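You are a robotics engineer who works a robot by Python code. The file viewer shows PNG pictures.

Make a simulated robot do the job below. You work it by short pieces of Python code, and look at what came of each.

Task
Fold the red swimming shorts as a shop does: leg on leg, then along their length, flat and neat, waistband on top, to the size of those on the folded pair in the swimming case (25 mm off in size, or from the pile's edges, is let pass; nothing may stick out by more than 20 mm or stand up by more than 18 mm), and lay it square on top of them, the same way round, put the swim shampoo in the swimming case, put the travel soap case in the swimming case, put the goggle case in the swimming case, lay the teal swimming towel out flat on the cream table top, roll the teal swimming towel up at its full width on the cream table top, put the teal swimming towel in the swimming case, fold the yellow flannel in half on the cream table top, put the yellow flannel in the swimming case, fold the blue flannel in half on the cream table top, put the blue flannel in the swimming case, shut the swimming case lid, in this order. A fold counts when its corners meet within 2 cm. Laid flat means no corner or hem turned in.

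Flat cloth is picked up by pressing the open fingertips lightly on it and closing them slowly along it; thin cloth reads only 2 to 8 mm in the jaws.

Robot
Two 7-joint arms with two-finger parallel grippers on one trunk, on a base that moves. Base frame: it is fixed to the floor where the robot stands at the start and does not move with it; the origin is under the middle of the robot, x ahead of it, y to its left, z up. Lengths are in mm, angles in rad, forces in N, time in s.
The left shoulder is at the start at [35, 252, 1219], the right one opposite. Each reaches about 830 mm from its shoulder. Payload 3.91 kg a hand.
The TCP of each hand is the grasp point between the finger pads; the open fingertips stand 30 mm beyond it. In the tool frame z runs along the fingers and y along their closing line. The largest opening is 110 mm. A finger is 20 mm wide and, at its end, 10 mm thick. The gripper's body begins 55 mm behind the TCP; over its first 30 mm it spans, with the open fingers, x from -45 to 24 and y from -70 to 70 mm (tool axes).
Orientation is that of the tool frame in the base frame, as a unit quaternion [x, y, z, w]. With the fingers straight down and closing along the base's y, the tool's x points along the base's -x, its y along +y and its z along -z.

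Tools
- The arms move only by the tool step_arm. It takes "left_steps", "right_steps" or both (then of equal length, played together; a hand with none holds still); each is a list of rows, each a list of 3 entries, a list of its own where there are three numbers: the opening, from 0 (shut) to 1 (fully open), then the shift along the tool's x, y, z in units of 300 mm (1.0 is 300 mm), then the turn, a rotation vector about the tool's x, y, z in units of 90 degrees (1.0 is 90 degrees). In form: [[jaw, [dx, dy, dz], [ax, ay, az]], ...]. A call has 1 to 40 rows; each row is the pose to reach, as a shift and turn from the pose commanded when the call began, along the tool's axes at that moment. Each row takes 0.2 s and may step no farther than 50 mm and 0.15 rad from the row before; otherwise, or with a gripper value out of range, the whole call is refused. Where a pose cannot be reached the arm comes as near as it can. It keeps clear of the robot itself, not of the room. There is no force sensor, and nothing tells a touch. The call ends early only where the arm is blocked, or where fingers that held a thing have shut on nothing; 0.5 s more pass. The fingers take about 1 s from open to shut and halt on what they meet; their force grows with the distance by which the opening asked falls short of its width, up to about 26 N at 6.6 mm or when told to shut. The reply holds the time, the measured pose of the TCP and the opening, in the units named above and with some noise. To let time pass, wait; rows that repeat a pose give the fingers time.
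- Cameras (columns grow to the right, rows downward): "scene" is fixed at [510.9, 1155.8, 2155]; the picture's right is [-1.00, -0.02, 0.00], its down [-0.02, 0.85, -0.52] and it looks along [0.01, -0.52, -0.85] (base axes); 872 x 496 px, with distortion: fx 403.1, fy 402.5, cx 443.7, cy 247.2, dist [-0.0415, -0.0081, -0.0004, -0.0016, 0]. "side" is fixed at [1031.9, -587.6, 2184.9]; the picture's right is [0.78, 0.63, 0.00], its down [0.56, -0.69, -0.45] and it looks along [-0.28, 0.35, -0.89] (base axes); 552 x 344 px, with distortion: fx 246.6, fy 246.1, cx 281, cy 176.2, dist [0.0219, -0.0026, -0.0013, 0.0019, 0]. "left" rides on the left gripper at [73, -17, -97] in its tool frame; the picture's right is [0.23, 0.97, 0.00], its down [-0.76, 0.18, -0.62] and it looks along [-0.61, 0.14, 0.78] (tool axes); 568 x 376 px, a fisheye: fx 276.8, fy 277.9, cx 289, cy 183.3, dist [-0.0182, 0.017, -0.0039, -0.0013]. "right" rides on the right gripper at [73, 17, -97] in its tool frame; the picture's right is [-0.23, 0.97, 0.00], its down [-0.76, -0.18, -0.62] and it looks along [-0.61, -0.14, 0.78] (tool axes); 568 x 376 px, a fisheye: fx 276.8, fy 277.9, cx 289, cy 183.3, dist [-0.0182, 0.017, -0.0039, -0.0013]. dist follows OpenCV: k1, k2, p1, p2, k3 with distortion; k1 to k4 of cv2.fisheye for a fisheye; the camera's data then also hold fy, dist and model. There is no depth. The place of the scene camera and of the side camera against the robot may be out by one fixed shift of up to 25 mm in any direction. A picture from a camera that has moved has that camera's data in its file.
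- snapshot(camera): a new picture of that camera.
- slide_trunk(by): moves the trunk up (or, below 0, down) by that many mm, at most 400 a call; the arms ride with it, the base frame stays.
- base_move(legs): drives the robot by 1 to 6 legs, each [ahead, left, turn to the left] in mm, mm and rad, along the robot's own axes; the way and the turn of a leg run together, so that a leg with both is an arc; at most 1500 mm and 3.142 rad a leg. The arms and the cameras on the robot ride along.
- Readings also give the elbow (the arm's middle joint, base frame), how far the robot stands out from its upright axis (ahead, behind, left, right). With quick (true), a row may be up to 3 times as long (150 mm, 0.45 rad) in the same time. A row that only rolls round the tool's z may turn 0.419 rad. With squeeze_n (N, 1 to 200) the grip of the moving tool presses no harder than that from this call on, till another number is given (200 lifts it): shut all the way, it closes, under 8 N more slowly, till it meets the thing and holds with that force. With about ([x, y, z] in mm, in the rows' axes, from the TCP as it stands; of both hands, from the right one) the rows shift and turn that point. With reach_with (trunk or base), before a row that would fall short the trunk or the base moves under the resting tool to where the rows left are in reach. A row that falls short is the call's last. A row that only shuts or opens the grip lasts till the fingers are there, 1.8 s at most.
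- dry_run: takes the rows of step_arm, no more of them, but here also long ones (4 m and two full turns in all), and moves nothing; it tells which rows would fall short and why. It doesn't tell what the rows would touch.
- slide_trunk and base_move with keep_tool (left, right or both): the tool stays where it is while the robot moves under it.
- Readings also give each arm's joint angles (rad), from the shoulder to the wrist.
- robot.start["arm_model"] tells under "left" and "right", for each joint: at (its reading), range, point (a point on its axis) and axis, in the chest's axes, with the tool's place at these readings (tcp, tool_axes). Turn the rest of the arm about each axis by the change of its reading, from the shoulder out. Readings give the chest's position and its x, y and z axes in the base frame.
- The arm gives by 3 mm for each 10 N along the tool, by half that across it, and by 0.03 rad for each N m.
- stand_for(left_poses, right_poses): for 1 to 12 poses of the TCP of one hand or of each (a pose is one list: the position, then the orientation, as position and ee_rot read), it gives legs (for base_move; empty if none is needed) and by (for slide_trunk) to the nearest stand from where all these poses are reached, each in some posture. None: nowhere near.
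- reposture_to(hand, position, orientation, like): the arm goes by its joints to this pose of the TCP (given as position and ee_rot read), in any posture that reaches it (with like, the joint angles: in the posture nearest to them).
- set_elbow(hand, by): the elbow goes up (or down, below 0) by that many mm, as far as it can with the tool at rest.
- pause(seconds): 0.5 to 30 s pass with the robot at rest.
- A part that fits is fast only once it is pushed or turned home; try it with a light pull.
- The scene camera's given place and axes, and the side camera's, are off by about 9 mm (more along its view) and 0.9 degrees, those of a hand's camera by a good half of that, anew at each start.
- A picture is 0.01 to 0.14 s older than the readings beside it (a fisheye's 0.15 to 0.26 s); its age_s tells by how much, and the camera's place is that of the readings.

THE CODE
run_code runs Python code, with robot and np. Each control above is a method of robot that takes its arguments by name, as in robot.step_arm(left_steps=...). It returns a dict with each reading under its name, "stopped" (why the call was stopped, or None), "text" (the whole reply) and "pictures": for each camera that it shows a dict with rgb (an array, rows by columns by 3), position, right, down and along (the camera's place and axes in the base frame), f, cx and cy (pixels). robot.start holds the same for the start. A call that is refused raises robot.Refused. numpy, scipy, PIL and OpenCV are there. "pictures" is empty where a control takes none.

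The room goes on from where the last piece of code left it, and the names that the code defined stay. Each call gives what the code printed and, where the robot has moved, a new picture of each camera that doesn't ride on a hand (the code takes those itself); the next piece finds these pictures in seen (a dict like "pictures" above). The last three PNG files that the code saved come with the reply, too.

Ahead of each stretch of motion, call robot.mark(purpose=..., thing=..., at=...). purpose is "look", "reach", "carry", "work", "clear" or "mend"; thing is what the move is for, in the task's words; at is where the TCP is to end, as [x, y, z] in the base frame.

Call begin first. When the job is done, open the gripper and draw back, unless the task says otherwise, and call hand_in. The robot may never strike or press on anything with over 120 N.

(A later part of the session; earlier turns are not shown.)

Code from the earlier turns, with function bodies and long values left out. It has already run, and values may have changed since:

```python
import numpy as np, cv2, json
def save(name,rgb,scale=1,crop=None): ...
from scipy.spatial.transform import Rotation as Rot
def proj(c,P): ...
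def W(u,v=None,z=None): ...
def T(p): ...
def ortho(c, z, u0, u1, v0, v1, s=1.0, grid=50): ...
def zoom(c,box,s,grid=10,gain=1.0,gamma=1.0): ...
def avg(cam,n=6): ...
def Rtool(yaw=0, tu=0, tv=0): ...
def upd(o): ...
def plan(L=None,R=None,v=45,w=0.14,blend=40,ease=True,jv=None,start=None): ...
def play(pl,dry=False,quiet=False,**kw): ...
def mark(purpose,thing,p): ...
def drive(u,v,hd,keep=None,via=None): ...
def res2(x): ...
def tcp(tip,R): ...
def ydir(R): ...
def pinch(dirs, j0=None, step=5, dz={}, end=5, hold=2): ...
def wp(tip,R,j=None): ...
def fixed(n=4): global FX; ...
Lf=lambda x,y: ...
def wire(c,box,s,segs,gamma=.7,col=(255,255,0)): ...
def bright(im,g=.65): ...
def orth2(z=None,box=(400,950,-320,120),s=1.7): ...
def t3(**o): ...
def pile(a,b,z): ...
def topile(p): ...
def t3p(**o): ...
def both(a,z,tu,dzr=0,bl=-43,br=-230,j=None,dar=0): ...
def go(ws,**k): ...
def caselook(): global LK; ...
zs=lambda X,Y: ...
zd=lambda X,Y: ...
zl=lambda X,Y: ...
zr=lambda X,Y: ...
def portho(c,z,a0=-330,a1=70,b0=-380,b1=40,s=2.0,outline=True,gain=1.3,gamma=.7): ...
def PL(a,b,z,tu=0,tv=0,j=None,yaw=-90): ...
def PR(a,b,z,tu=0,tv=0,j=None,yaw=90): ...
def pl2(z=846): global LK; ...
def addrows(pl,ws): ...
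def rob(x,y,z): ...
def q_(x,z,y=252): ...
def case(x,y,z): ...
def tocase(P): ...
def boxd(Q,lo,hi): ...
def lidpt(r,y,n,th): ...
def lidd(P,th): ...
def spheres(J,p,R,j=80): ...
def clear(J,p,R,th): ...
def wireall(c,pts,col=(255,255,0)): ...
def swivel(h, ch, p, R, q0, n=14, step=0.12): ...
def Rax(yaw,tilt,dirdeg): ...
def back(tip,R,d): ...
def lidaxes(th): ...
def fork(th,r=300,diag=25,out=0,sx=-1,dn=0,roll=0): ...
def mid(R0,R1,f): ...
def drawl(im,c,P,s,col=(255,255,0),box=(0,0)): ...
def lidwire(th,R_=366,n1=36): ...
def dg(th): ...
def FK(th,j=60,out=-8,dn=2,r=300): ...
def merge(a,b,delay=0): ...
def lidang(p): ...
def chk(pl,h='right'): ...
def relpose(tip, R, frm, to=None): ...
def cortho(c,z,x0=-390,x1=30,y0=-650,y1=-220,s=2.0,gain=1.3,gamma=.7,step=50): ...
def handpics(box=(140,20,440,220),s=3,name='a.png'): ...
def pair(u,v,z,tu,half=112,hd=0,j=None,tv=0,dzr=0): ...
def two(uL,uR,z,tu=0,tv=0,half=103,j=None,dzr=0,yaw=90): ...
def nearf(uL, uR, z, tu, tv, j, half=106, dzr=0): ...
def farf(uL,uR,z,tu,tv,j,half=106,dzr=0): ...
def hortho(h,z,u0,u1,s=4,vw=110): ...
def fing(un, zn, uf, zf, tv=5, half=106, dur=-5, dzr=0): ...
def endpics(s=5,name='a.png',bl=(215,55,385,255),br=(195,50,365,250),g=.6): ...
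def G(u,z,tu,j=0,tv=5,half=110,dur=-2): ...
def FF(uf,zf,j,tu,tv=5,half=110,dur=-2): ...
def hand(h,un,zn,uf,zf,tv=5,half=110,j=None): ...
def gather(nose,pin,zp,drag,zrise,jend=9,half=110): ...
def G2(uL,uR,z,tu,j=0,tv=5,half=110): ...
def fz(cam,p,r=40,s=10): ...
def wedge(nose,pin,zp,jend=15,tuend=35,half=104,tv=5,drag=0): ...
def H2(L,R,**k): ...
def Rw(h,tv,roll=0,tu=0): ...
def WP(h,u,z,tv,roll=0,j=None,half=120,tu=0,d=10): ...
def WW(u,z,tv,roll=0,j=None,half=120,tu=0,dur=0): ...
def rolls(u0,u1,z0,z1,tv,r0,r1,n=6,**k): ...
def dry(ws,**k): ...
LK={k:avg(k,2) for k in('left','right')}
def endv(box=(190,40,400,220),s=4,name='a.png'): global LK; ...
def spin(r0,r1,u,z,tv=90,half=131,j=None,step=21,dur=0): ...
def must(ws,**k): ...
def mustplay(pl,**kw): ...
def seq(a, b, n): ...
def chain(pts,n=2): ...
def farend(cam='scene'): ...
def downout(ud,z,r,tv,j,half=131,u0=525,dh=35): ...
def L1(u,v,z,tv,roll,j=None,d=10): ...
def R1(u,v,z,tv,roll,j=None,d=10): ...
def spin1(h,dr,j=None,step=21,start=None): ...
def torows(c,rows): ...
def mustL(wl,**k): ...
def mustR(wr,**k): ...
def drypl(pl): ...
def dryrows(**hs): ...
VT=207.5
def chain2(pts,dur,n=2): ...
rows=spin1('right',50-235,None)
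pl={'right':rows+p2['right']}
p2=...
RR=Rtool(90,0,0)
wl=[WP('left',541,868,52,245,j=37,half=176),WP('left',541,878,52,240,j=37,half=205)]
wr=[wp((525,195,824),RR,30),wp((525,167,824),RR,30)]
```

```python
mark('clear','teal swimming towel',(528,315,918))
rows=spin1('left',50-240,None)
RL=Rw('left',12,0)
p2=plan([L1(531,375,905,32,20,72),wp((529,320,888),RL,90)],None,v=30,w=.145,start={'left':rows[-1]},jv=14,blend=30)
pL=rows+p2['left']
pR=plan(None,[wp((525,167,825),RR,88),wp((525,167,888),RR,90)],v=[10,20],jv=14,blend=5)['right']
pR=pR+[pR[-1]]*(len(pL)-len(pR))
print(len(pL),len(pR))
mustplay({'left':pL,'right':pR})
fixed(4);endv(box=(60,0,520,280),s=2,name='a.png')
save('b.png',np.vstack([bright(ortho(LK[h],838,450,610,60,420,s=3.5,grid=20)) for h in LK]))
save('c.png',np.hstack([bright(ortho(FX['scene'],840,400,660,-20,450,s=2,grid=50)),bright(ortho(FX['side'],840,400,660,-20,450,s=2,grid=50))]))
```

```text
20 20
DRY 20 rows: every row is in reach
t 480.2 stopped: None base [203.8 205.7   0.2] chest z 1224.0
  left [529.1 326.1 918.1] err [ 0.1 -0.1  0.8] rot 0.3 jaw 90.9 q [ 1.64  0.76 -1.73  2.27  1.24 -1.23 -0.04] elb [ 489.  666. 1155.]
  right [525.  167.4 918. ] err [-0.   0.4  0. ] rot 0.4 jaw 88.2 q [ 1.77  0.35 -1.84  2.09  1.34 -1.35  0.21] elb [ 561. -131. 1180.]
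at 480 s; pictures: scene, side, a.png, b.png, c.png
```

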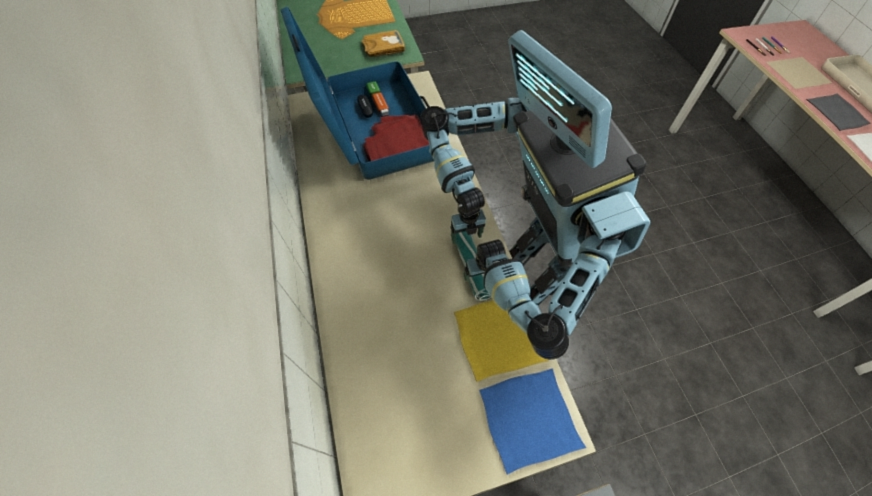

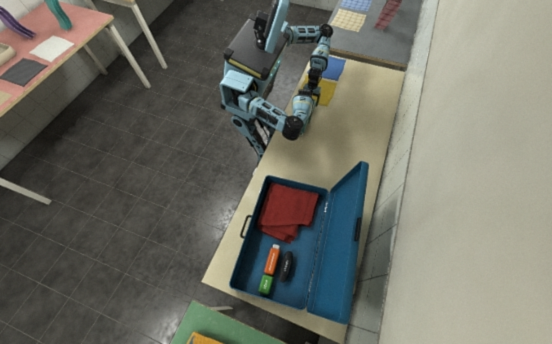

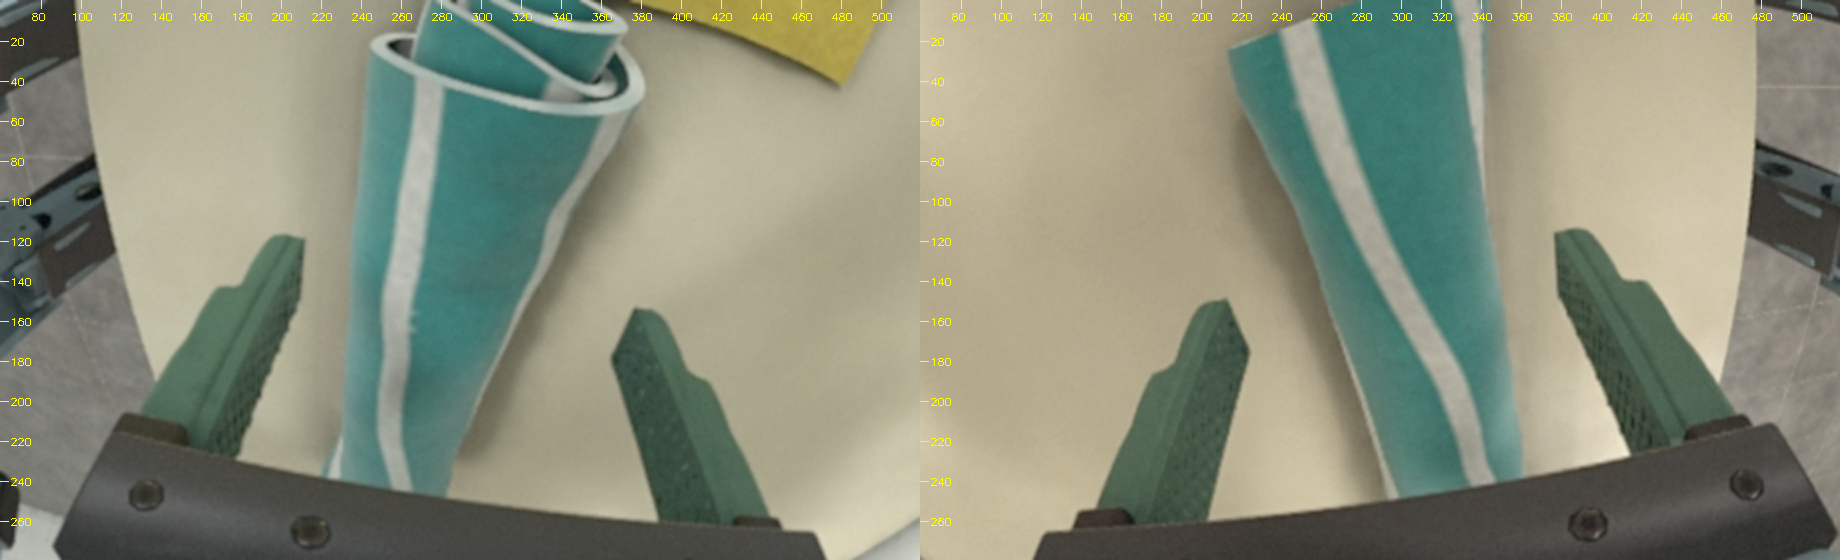

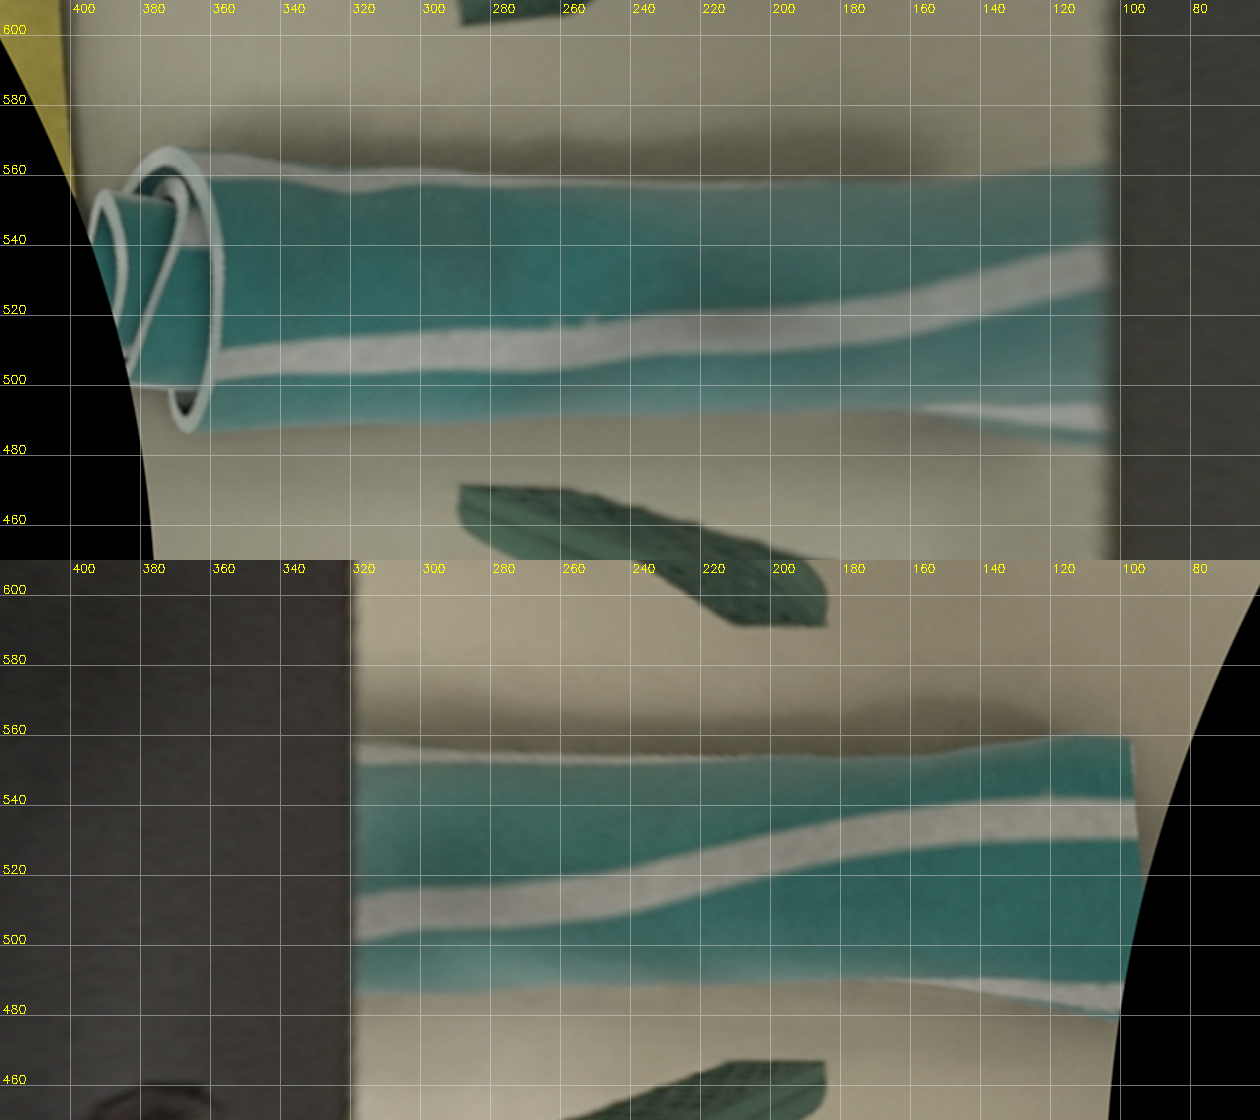

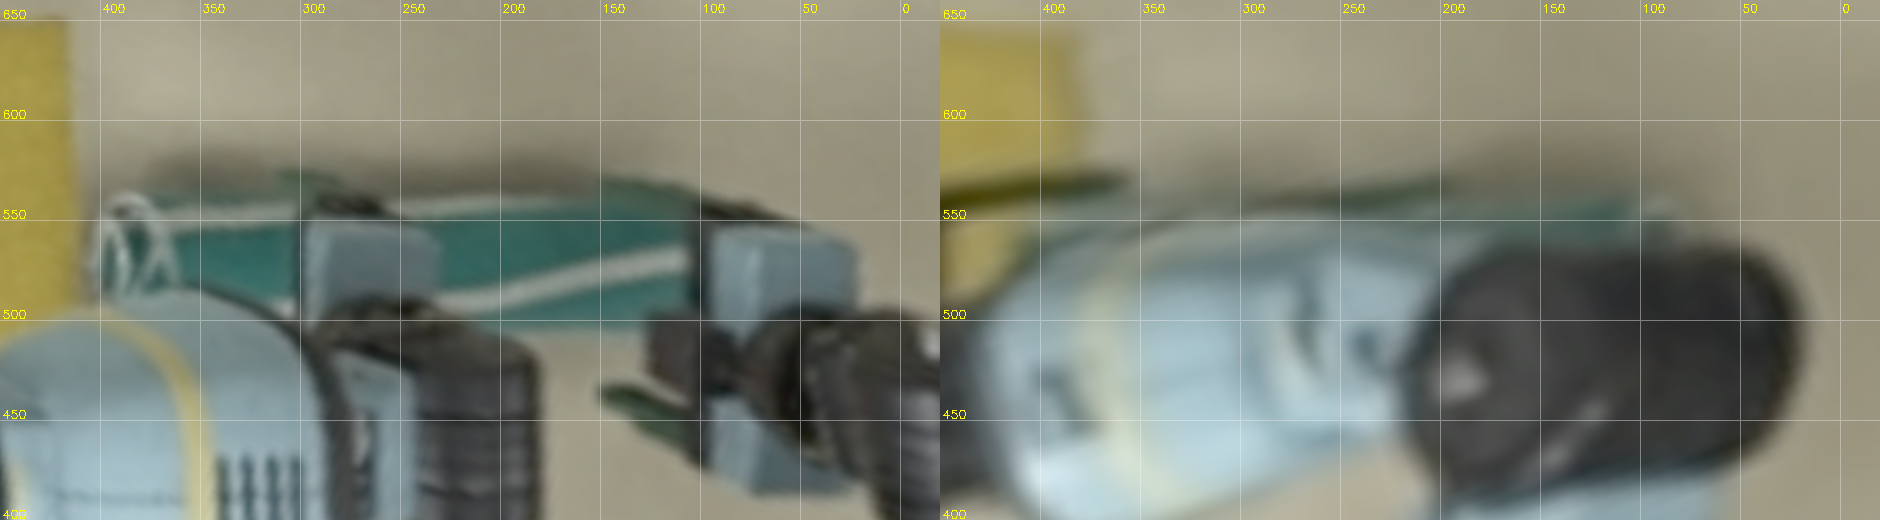

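```python
save('a.png',np.hstack([bright(cortho(FX['side'],850)),bright(cortho(FX['scene'],850))]))
```

```text
at 480 s; pictures: a.png
```

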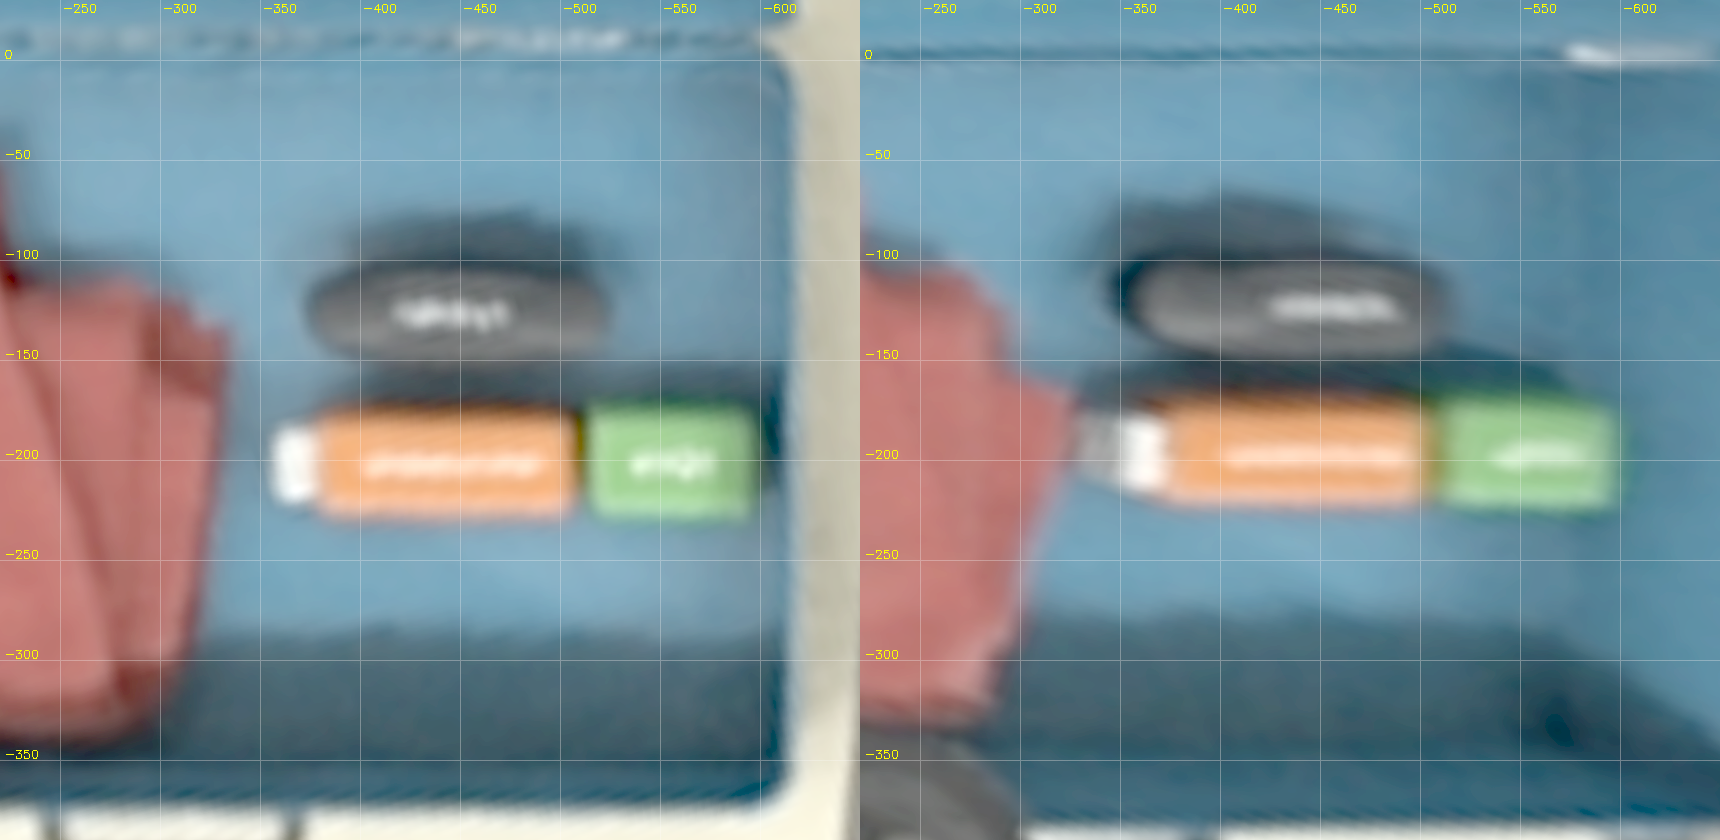

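```python
mark('reach','teal swimming towel',(526,331,852))
must([(wp((527,329,850),RL,92),wp((524,162,850),RR,90)),(wp((527,331,822.5),RL,90),wp((524,161,821),RR,88))],v=[24,16],blend=10)
o=play({'left':[wp((527,331,822.5),RL,0)],'right':[wp((524,161,821),RR,0)]},squeeze_n=9)
endv(box=(60,0,520,280),s=2,name='a.png')
```

```text
DRY 5 rows: every row is in reach
t 481.7 stopped: None base [203.8 205.6   0.2] chest z 1224.0
  left [526.9 336.5 852.3] err [-0.1 -0.7  0.5] rot 0.3 jaw 90.9 q [ 1.5   0.77 -1.8   2.18  1.09 -1.14 -0.08] elb [ 476.  668. 1121.]
  right [523.8 161.2 851. ] err [-0.2  0.2  0. ] rot 0.4 jaw 88.2 q [ 1.65  0.34 -1.93  2.01  1.19 -1.28  0.19] elb [ 554. -131. 1139.]
t 487.2 stopped: None base [203.8 205.7   0.2] chest z 1224.0
  left [527.1 336.5 853.1] err [ 0.1 -0.8  1.3] rot 0.2 jaw 30.9 q [ 1.5   0.77 -1.8   2.18  1.1  -1.14 -0.09] elb [ 477.  670. 1121.]
  right [523.7 162.  851.8] err [-0.3  1.   0.8] rot 0.3 jaw 29.6 q [ 1.65  0.34 -1.93  2.01  1.19 -1.28  0.2 ] elb [ 554. -130. 1139.]
at 487 s; pictures: scene, side, a.png
```

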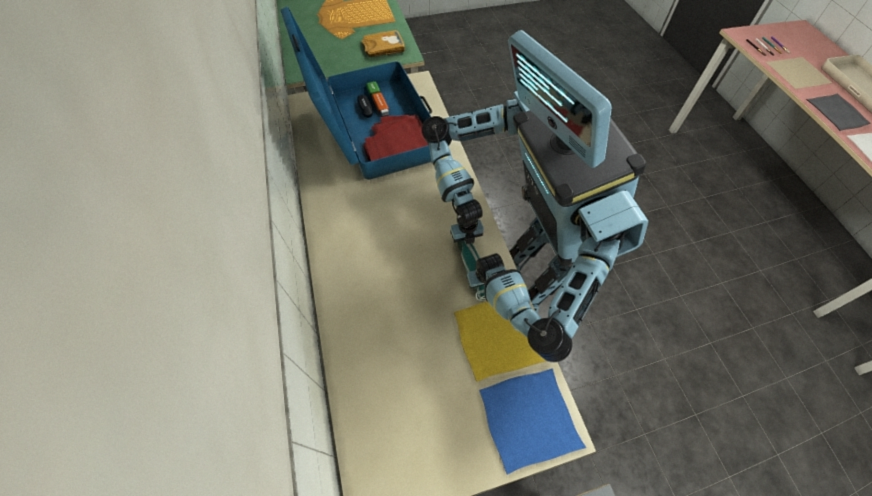

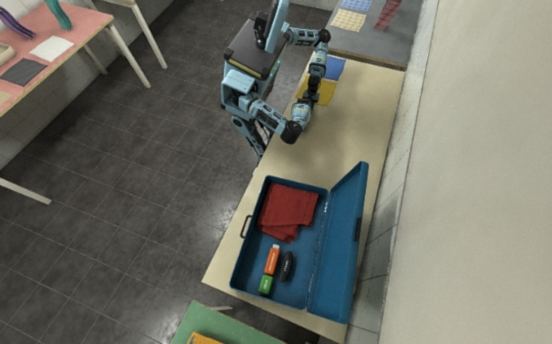

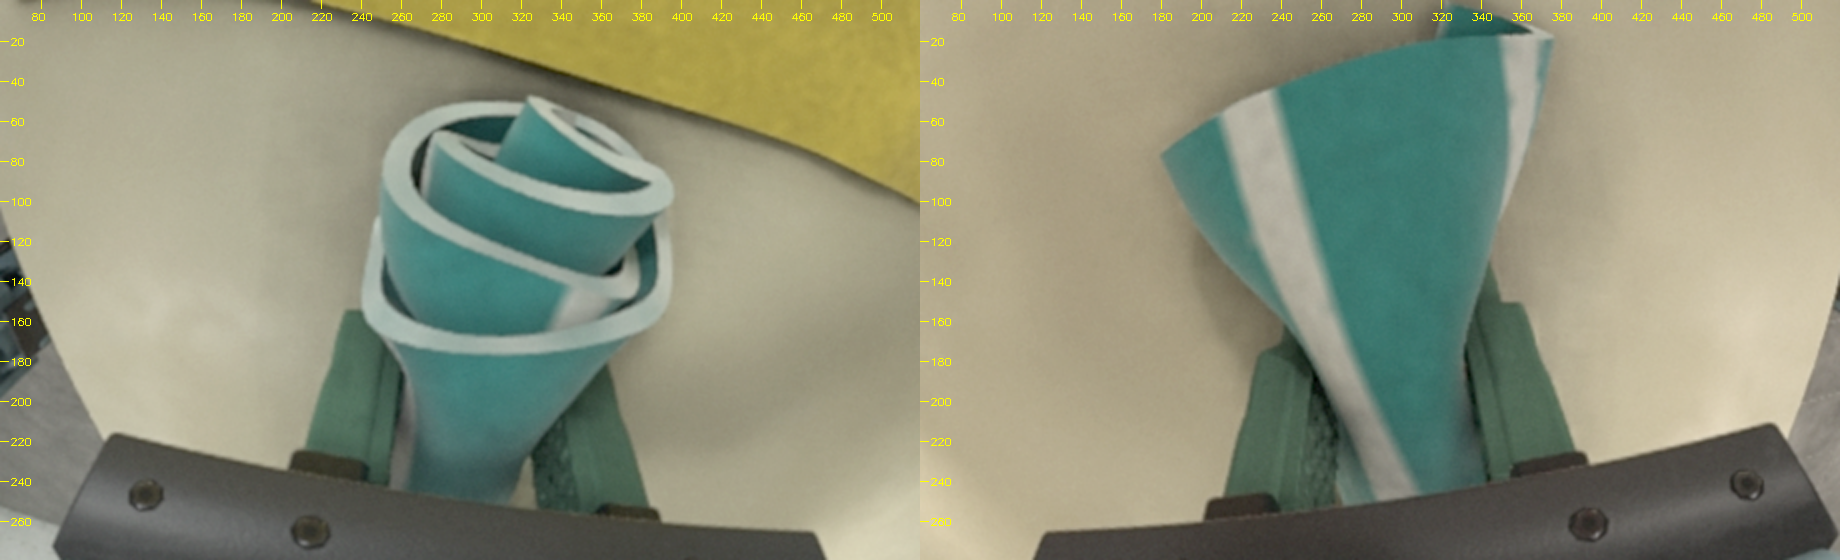

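```python
def rp(c,tu,hd,j=None,half=85,dzl=1.5):
    Rz=Rot.from_euler('z',hd,degrees=True).as_matrix();e=Rz@[0,1,0];c=np.array(c,float)
    return wp(c+e*half+[0,0,dzl],Rz@Rtool(-90,tu,-12),j),wp(c-e*half,Rz@Rtool(90,tu,0),j)
print(np.allclose(RL,Rtool(-90,0,-12)))
mark('carry','teal swimming towel',case(-60,-445,868))
must([rp((527,246,880),0,0),rp((590,185,1010),16,5.5)],v=[32,42],blend=40)
fixed(2);endv(box=(60,0,520,280),s=2,name='a.png')
save('b.png',np.hstack([fz('scene',(590,185,1020),r=70,s=6),fz('side',(590,185,1020),r=70,s=6)]))
```

```text
True
DRY 7 rows: every row is in reach
t 489.2 stopped: None base [203.8 205.7   0.2] chest z 1223.9
  left [ 573.2  274.6 1040.6] err [ 0.1 -0.3  0.9] rot 0.3 jaw 26.6 q [ 1.87  0.58 -1.57  2.3   1.25 -1.43  0.26] elb [ 530.  616. 1220.]
  right [ 589.9  100.2 1039.2] err [-0.   0.6  0.4] rot 0.3 jaw 27.9 q [ 2.04  0.61 -1.74  2.26  1.35 -1.42  0.01] elb [ 528. -211. 1264.]
at 490 s; pictures: scene, side, a.png, b.png
```

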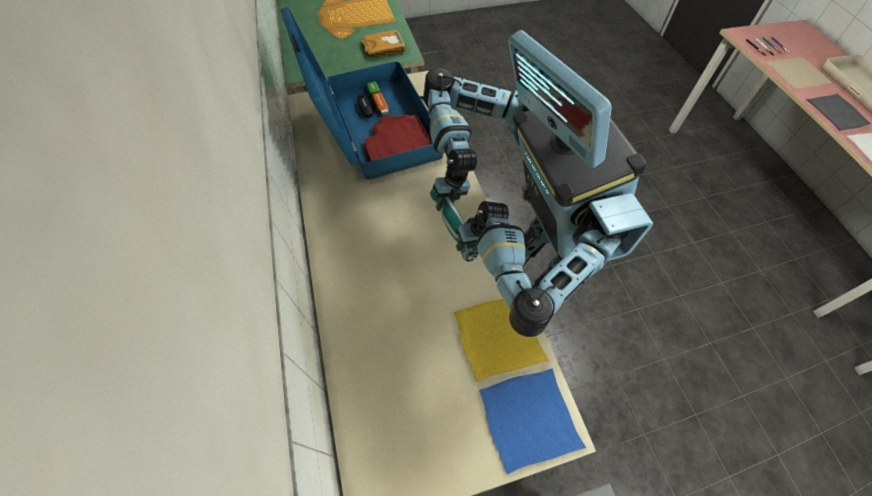

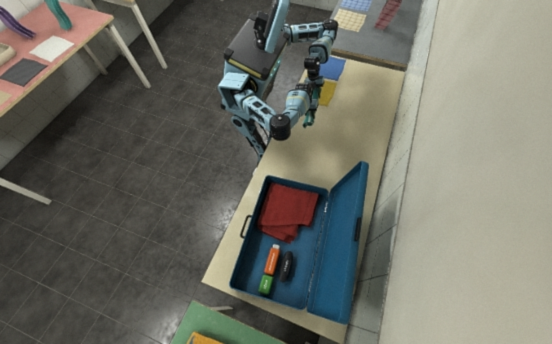

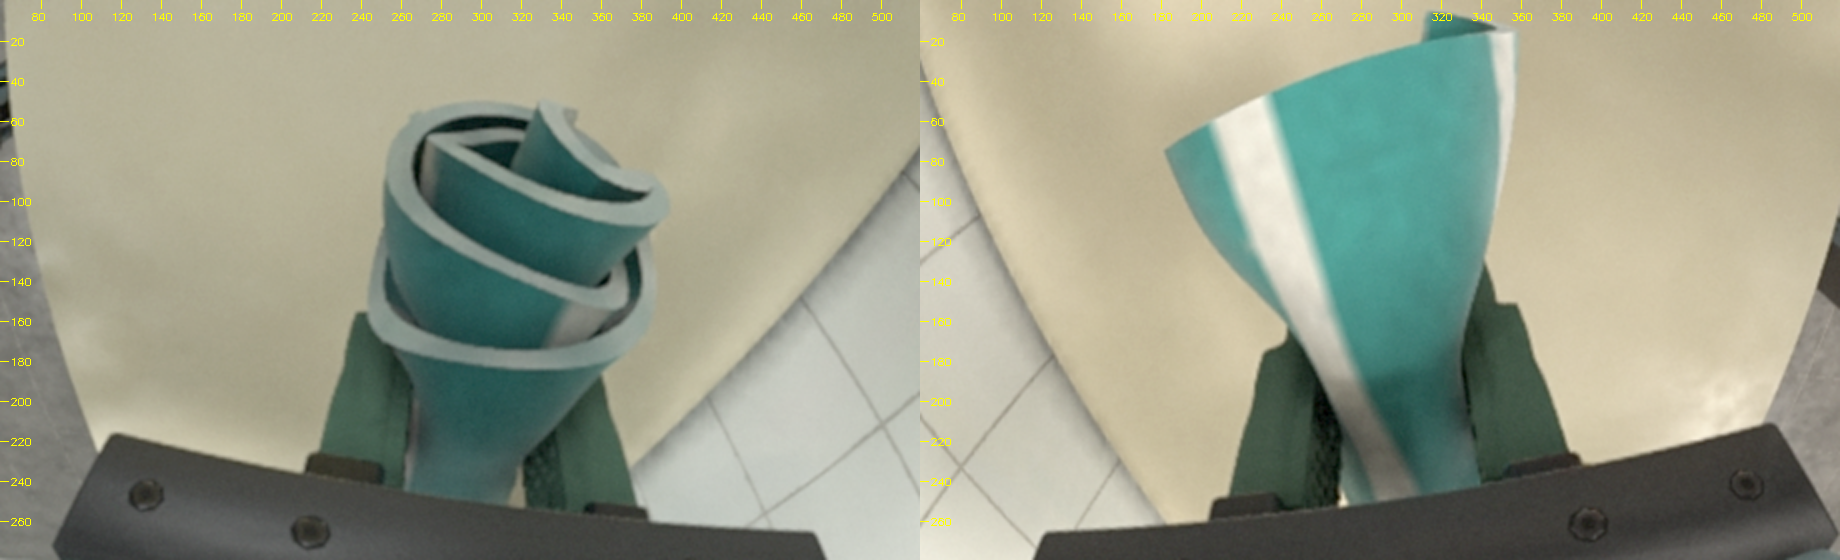

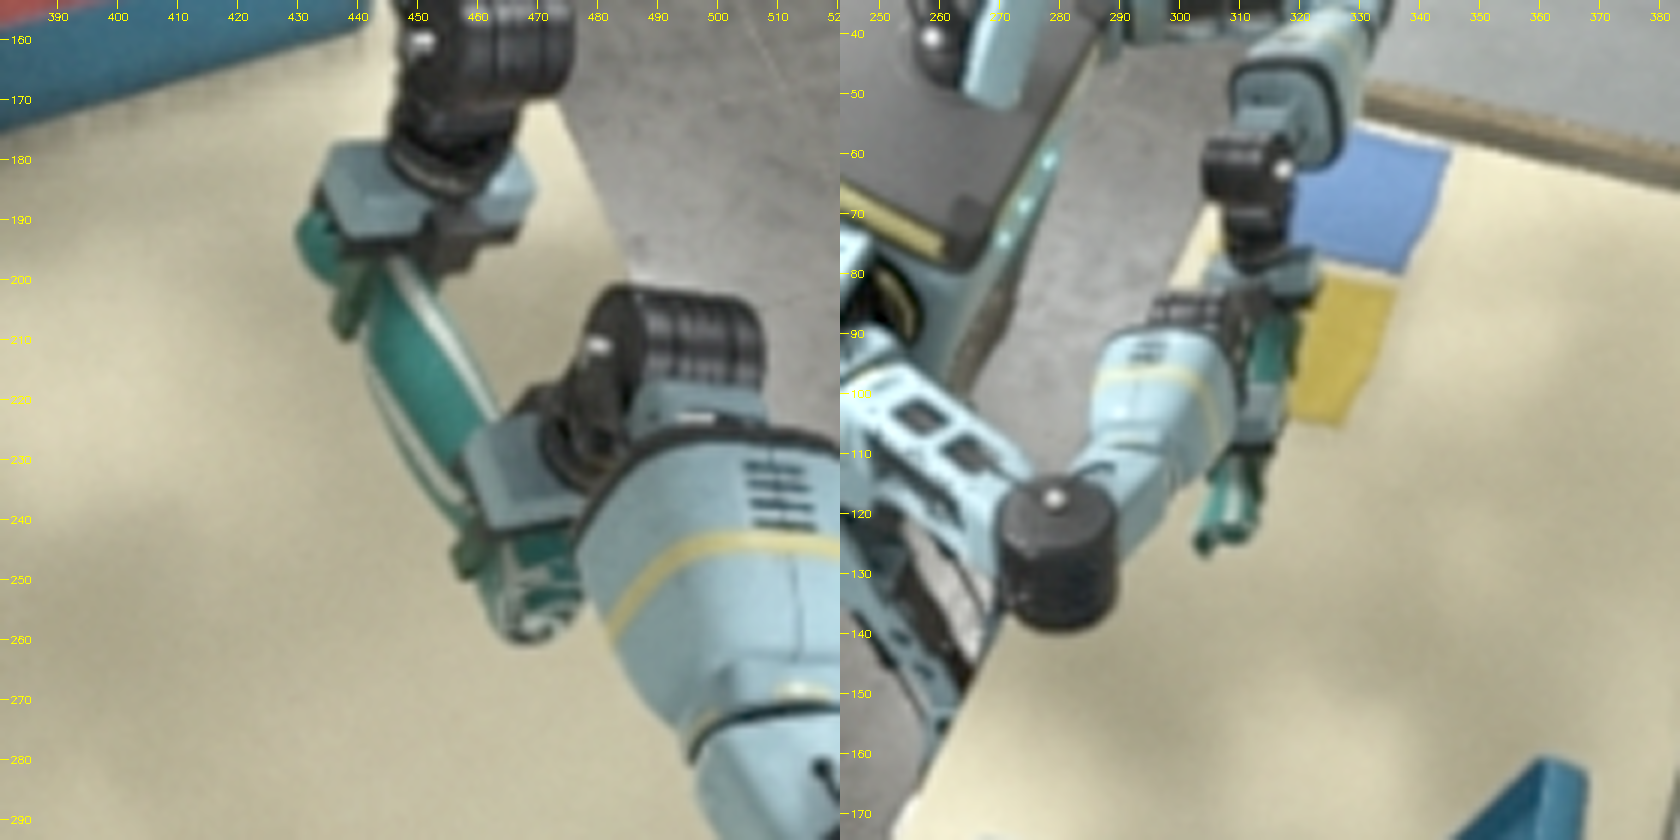

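```python
drive(262,-690,0)
fixed(2);endv(box=(0,0,568,376),s=1.6,name='a.png')
```

```text
time: 501.4
left_position: [771.9, -338.0, 1040.0]
left_ee_rot: [0.54, 0.824, 0.06, 0.163]
left_opening: 26.4
left_joint angles: [1.868, 0.583, -1.574, 2.3, 1.25, -1.433, 0.264]
left_elbow: [626.9, -25.1, 1219.9]
right_position: [841.6, -498.5, 1038.9]
right_ee_rot: [0.828, -0.544, 0.076, -0.116]
right_opening: 27.9
right_joint angles: [2.039, 0.604, -1.742, 2.253, 1.358, -1.422, 0.01]
right_elbow: [878.1, -812.9, 1264.1]
trunk travel left (down, up): [-473.0, 42.0]
robot x, y, heading: [439.7, -514.9, 0.321]
stands out: [430.0, 280.0, 470.0, 480.0]
chest position: [456.9, -512.5, 1223.8]
chest axes: [[0.9101, 0.2986, -0.2874], [-0.3117, 0.9502, 0.0], [0.273, 0.0896, 0.9578]]
stopped in leg 1: the robot was blocked (the scanner: something stands in the base's way); the commanded pose is now the measured one
t 501.4 stopped: stopped in leg 1: the robot was blocked (the scanner: something stands in the base's way); the commanded pose is now the measured one base [ 256.5 -626.6    0.2] chest z 1223.8
  left [ 627.4 -562.6 1040. ] err [0. 0. 0.] rot 0.0 jaw 26.4 q [ 1.87  0.58 -1.57  2.3   1.25 -1.43  0.26] elb [ 588. -220. 1220.]
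  right [ 643.3 -736.8 1038.9] err [0. 0. 0.] rot 0.0 jaw 27.9 q [ 2.04  0.6  -1.74  2.25  1.36 -1.42  0.01] elb [  580. -1047.  1264.]
at 501 s; pictures: scene, side, a.png
```

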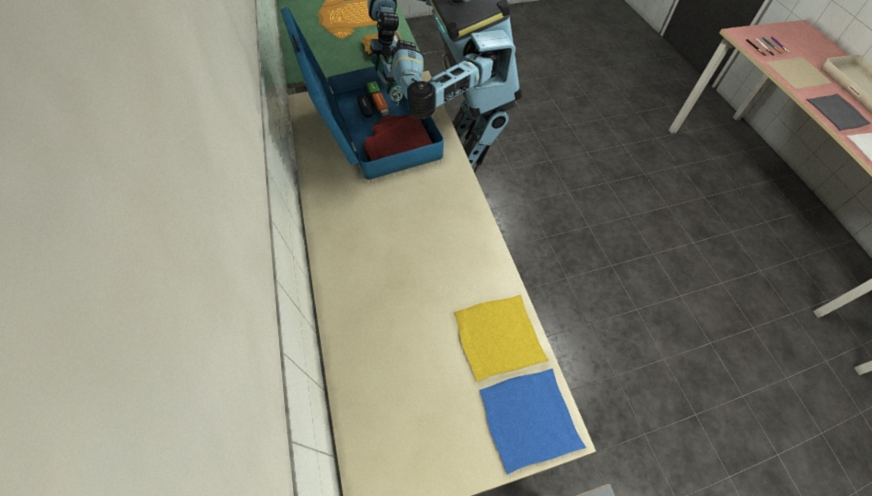

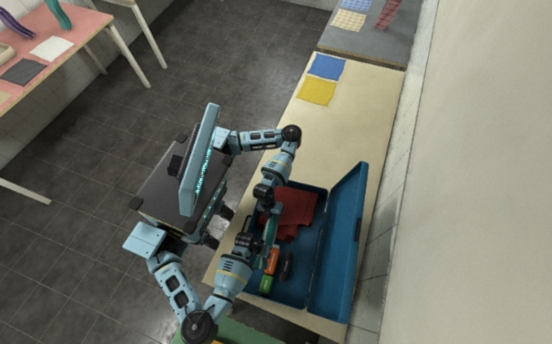

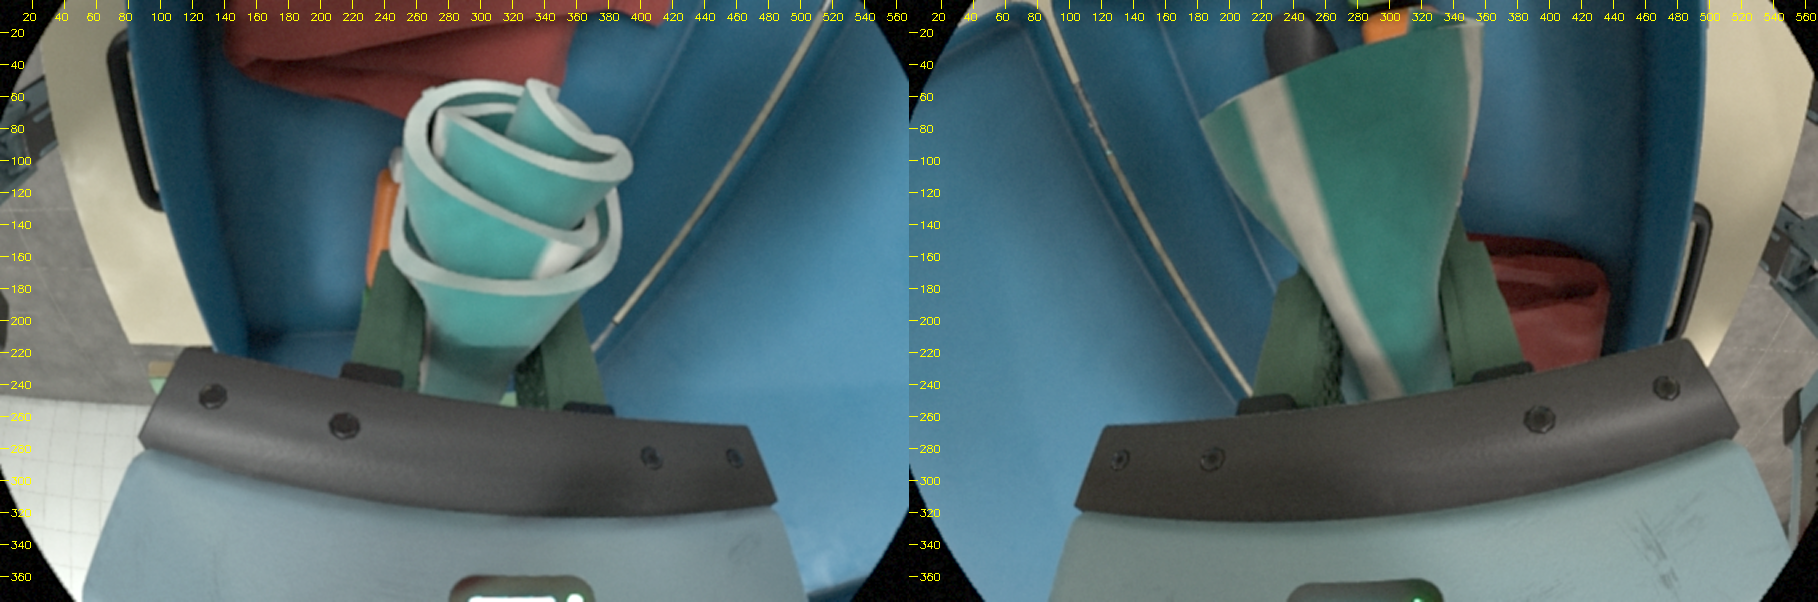

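```python
pre=rp(case(-72,-445,945),20,5.5);fin=rp(case(-50,-445,839),20,5.5)
pl=plan([pre[0],fin[0]],[pre[1],fin[1]],v=35);print(drypl(pl))
must([pre],v=36)
LK={k:avg(k,3) for k in('left','right')}
def cwire(c,s=2,box=(0,0,568,376)):
    im=zoom(c,box,s,grid=0,gamma=.7,gain=1.3)
    def ln(a,b,col):
        P=np.array([case(*(np.array(a)+(np.array(b)-np.array(a))*f)) for f in np.linspace(0,1,30)])
        uv=(proj(c,W(P))-box[:2]+.5)*s
        ok=np.isfinite(uv).all(1)&(np.abs(uv)<5000).all(1)
        cv2.polylines(im,[uv[ok].astype(np.int32)],False,col,1)
    for z,col in((920,(255,255,0)),(824,(255,0,255))):
        ln((-5,-5,z),(-5,-610,z),col);ln((-358,-5,z),(-358,-610,z),col);ln((-5,-610,z),(-358,-610,z),col)
    return im
save('a.png',np.hstack([cwire(LK[h],1.6) for h in LK]))
```

```text
every row is in reach
DRY 7 rows: every row is in reach
t 503.3 stopped: None base [ 256.5 -626.6    0.2] chest z 1224.5
  left [ 778.7 -632.2  974.2] err [-0.5 -0.7  0.2] rot 0.3 jaw 26.1 q [ 1.75  0.3  -1.64  1.65  1.12 -1.23 -0.05] elb [ 617. -307. 1181.]
  right [ 795.6 -807.1  973.1] err [-0.4 -0.3 -0.1] rot 0.2 jaw 27.7 q [ 1.89  0.68 -1.81  1.78  1.23 -1.17 -0.47] elb [  569. -1068.  1221.]
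at 504 s; pictures: scene, side, a.png
```

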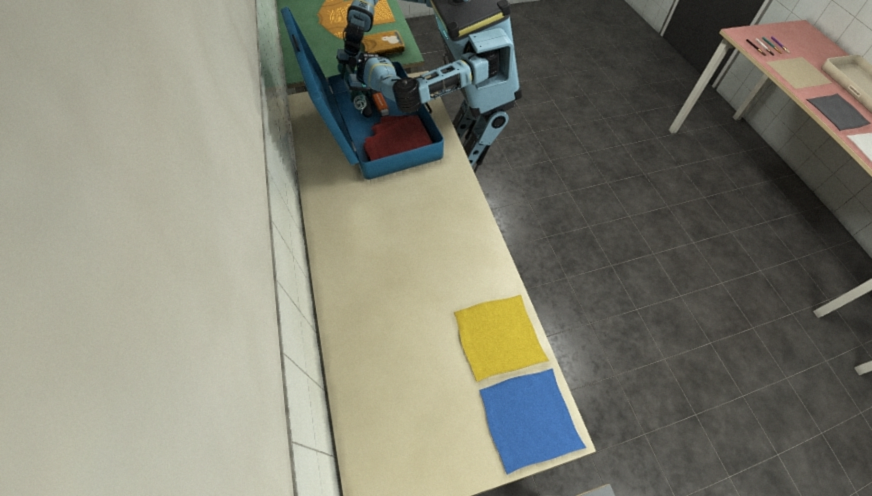

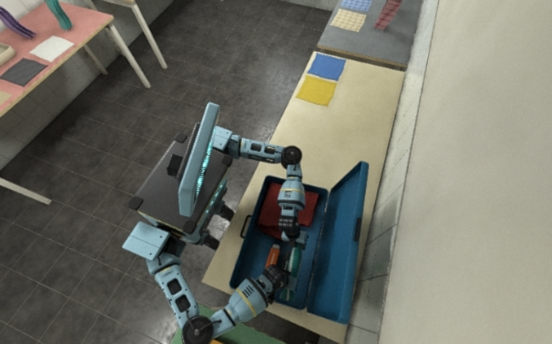

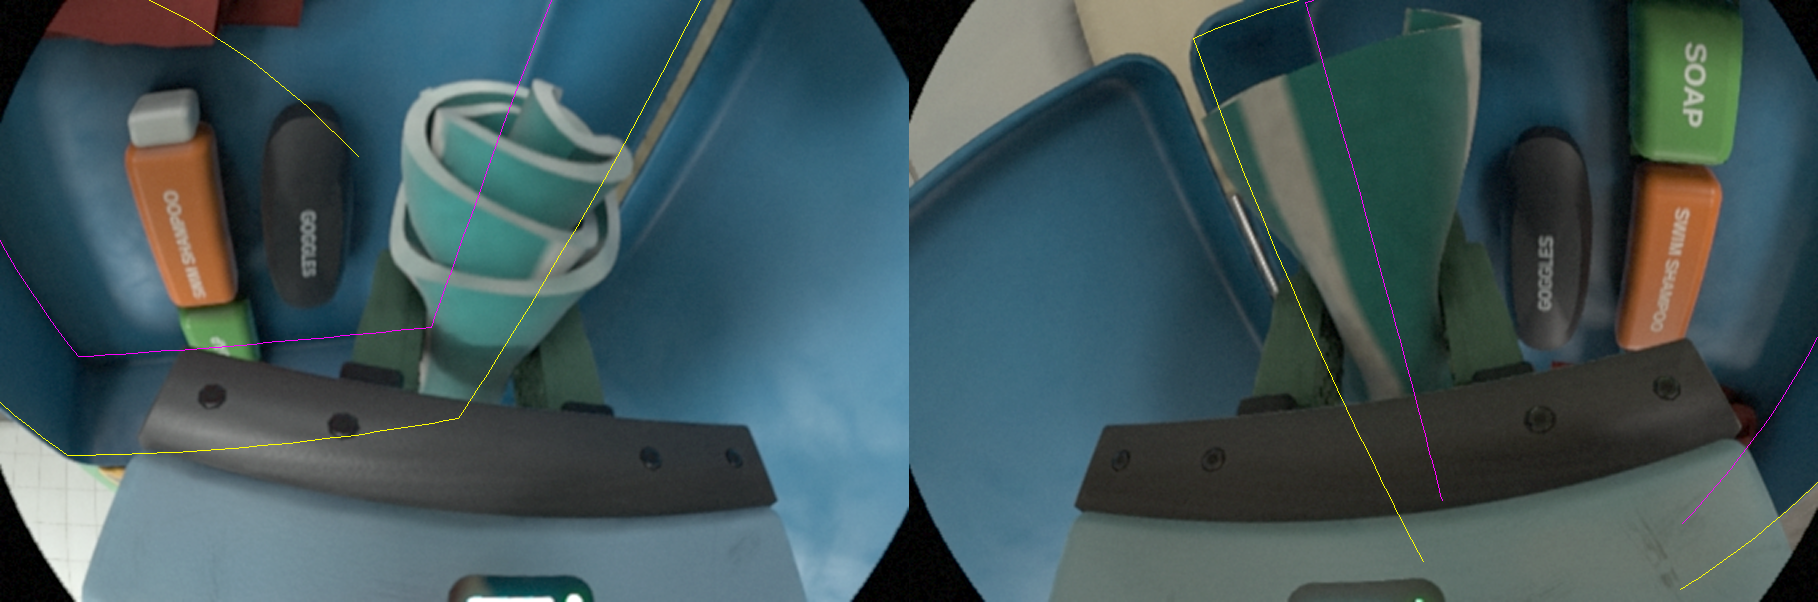

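```python
must([rp(case(-55,-438,885),20,5.5),rp(case(-49,-438,840),20,5.5)],v=[26,16],blend=15)
LK={k:avg(k,3) for k in('left','right')}
save('a.png',np.hstack([cwire(LK[h],1.6) for h in LK]))
```

```text
DRY 7 rows: every row is in reach
t 505.3 stopped: None base [ 256.5 -626.6    0.2] chest z 1223.6
  left [ 801.5 -623.   869.6] err [ 0.1 -0.7  0.6] rot 0.3 jaw 26.1 q [ 1.59  0.27 -1.72  1.45  1.   -1.05 -0.11] elb [ 609. -320. 1126.]
  right [ 817.9 -797.5  868.1] err [-0.3  0.1 -0.1] rot 0.4 jaw 27.6 q [ 1.71  0.56 -1.88  1.56  1.1  -1.   -0.47] elb [  584. -1035.  1165.]
at 505 s; pictures: scene, side, a.png
```

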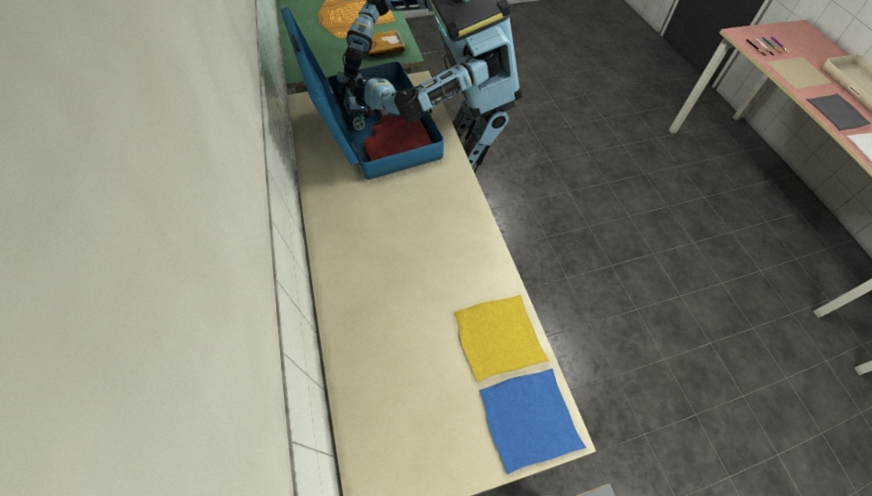

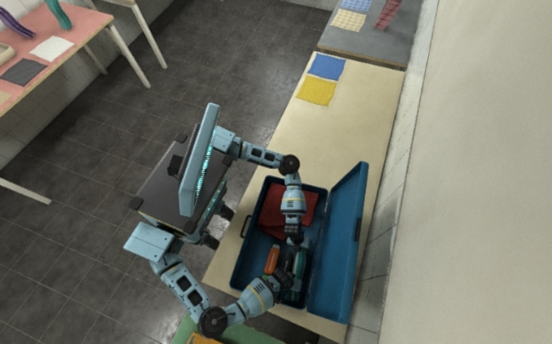

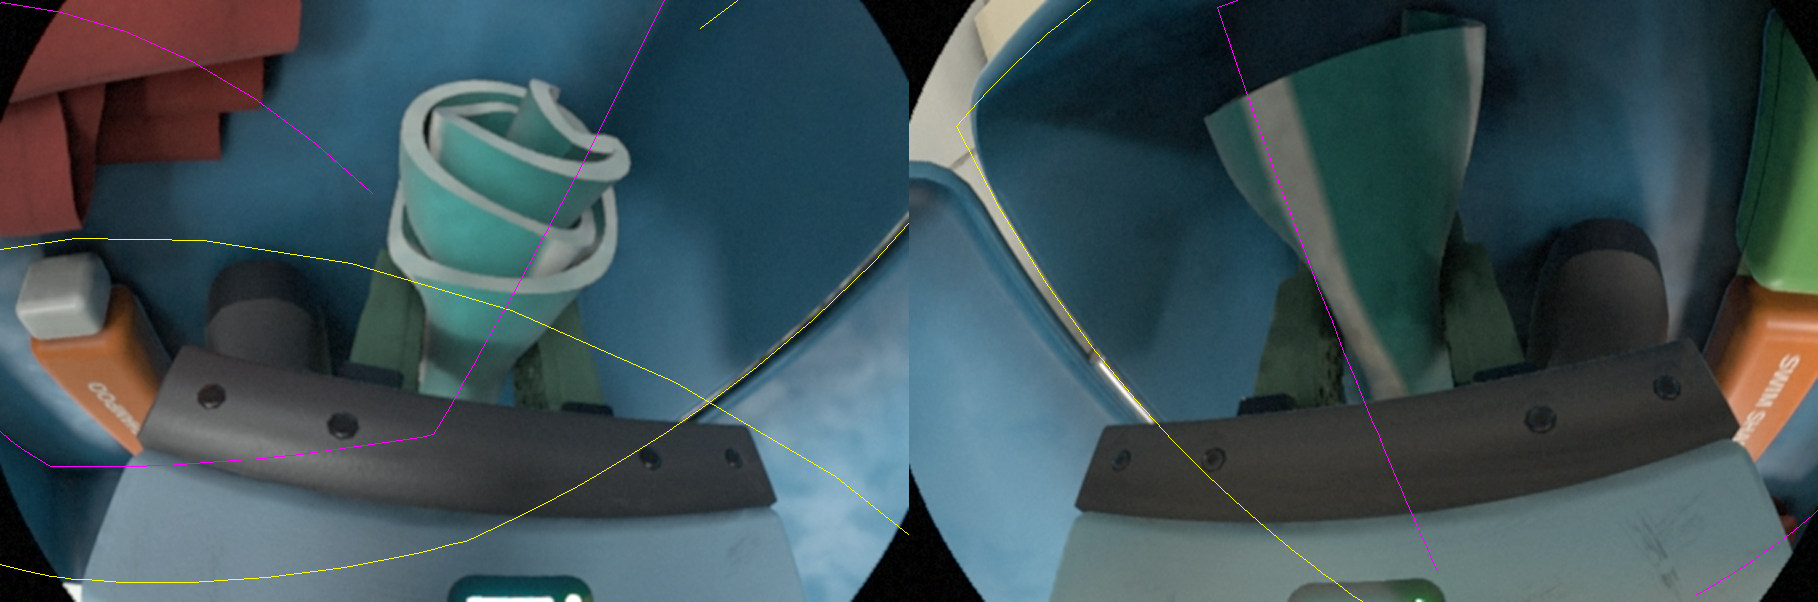

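```python
mark('clear','teal swimming towel',(600,-627,1000))
ws=[rp(case(-50,-438,840),20,5.5,j=54),rp(case(-53,-438,848),20,5.5,j=64),rp(case(-60,-438,880),20,5.5,j=70),rp(case(-85,-438,950),17,5.5,j=70),pair(610,-627,975,0,half=102,j=34)]
pl=plan([w[0] for w in ws],[w[1] for w in ws],v=[10,10,20,35,42],jv=12,blend=25)
mustplay(pl,squeeze_n=200)
fixed(4);LK={k:avg(k,3) for k in('left','right')}
save('a.png',np.hstack([zoom(LK[h],(0,0,568,376),1.6,grid=0,gamma=.7,gain=1.3) for h in LK]))
save('b.png',np.hstack([bright(cortho(FX['side'],850)),bright(cortho(FX['scene'],850))]))
```

```text
DRY 15 rows: every row is in reach
t 514.6 stopped: None base [ 256.6 -626.7    0.2] chest z 1224.1
  left [ 609.9 -525.  1005.3] err [-0.1 -0.   0.3] rot 0.3 jaw 33.6 q [ 1.84  0.59 -1.62  2.18  1.51 -1.52  0.02] elb [ 585. -217. 1210.]
  right [ 609.8 -730.1 1004.8] err [-0.2 -1.1 -0.2] rot 0.1 jaw 34.4 q [ 1.96  0.56 -1.75  2.17  1.57 -1.42  0.03] elb [  589. -1034.  1241.]
at 515 s; pictures: scene, side, a.png, b.png
```

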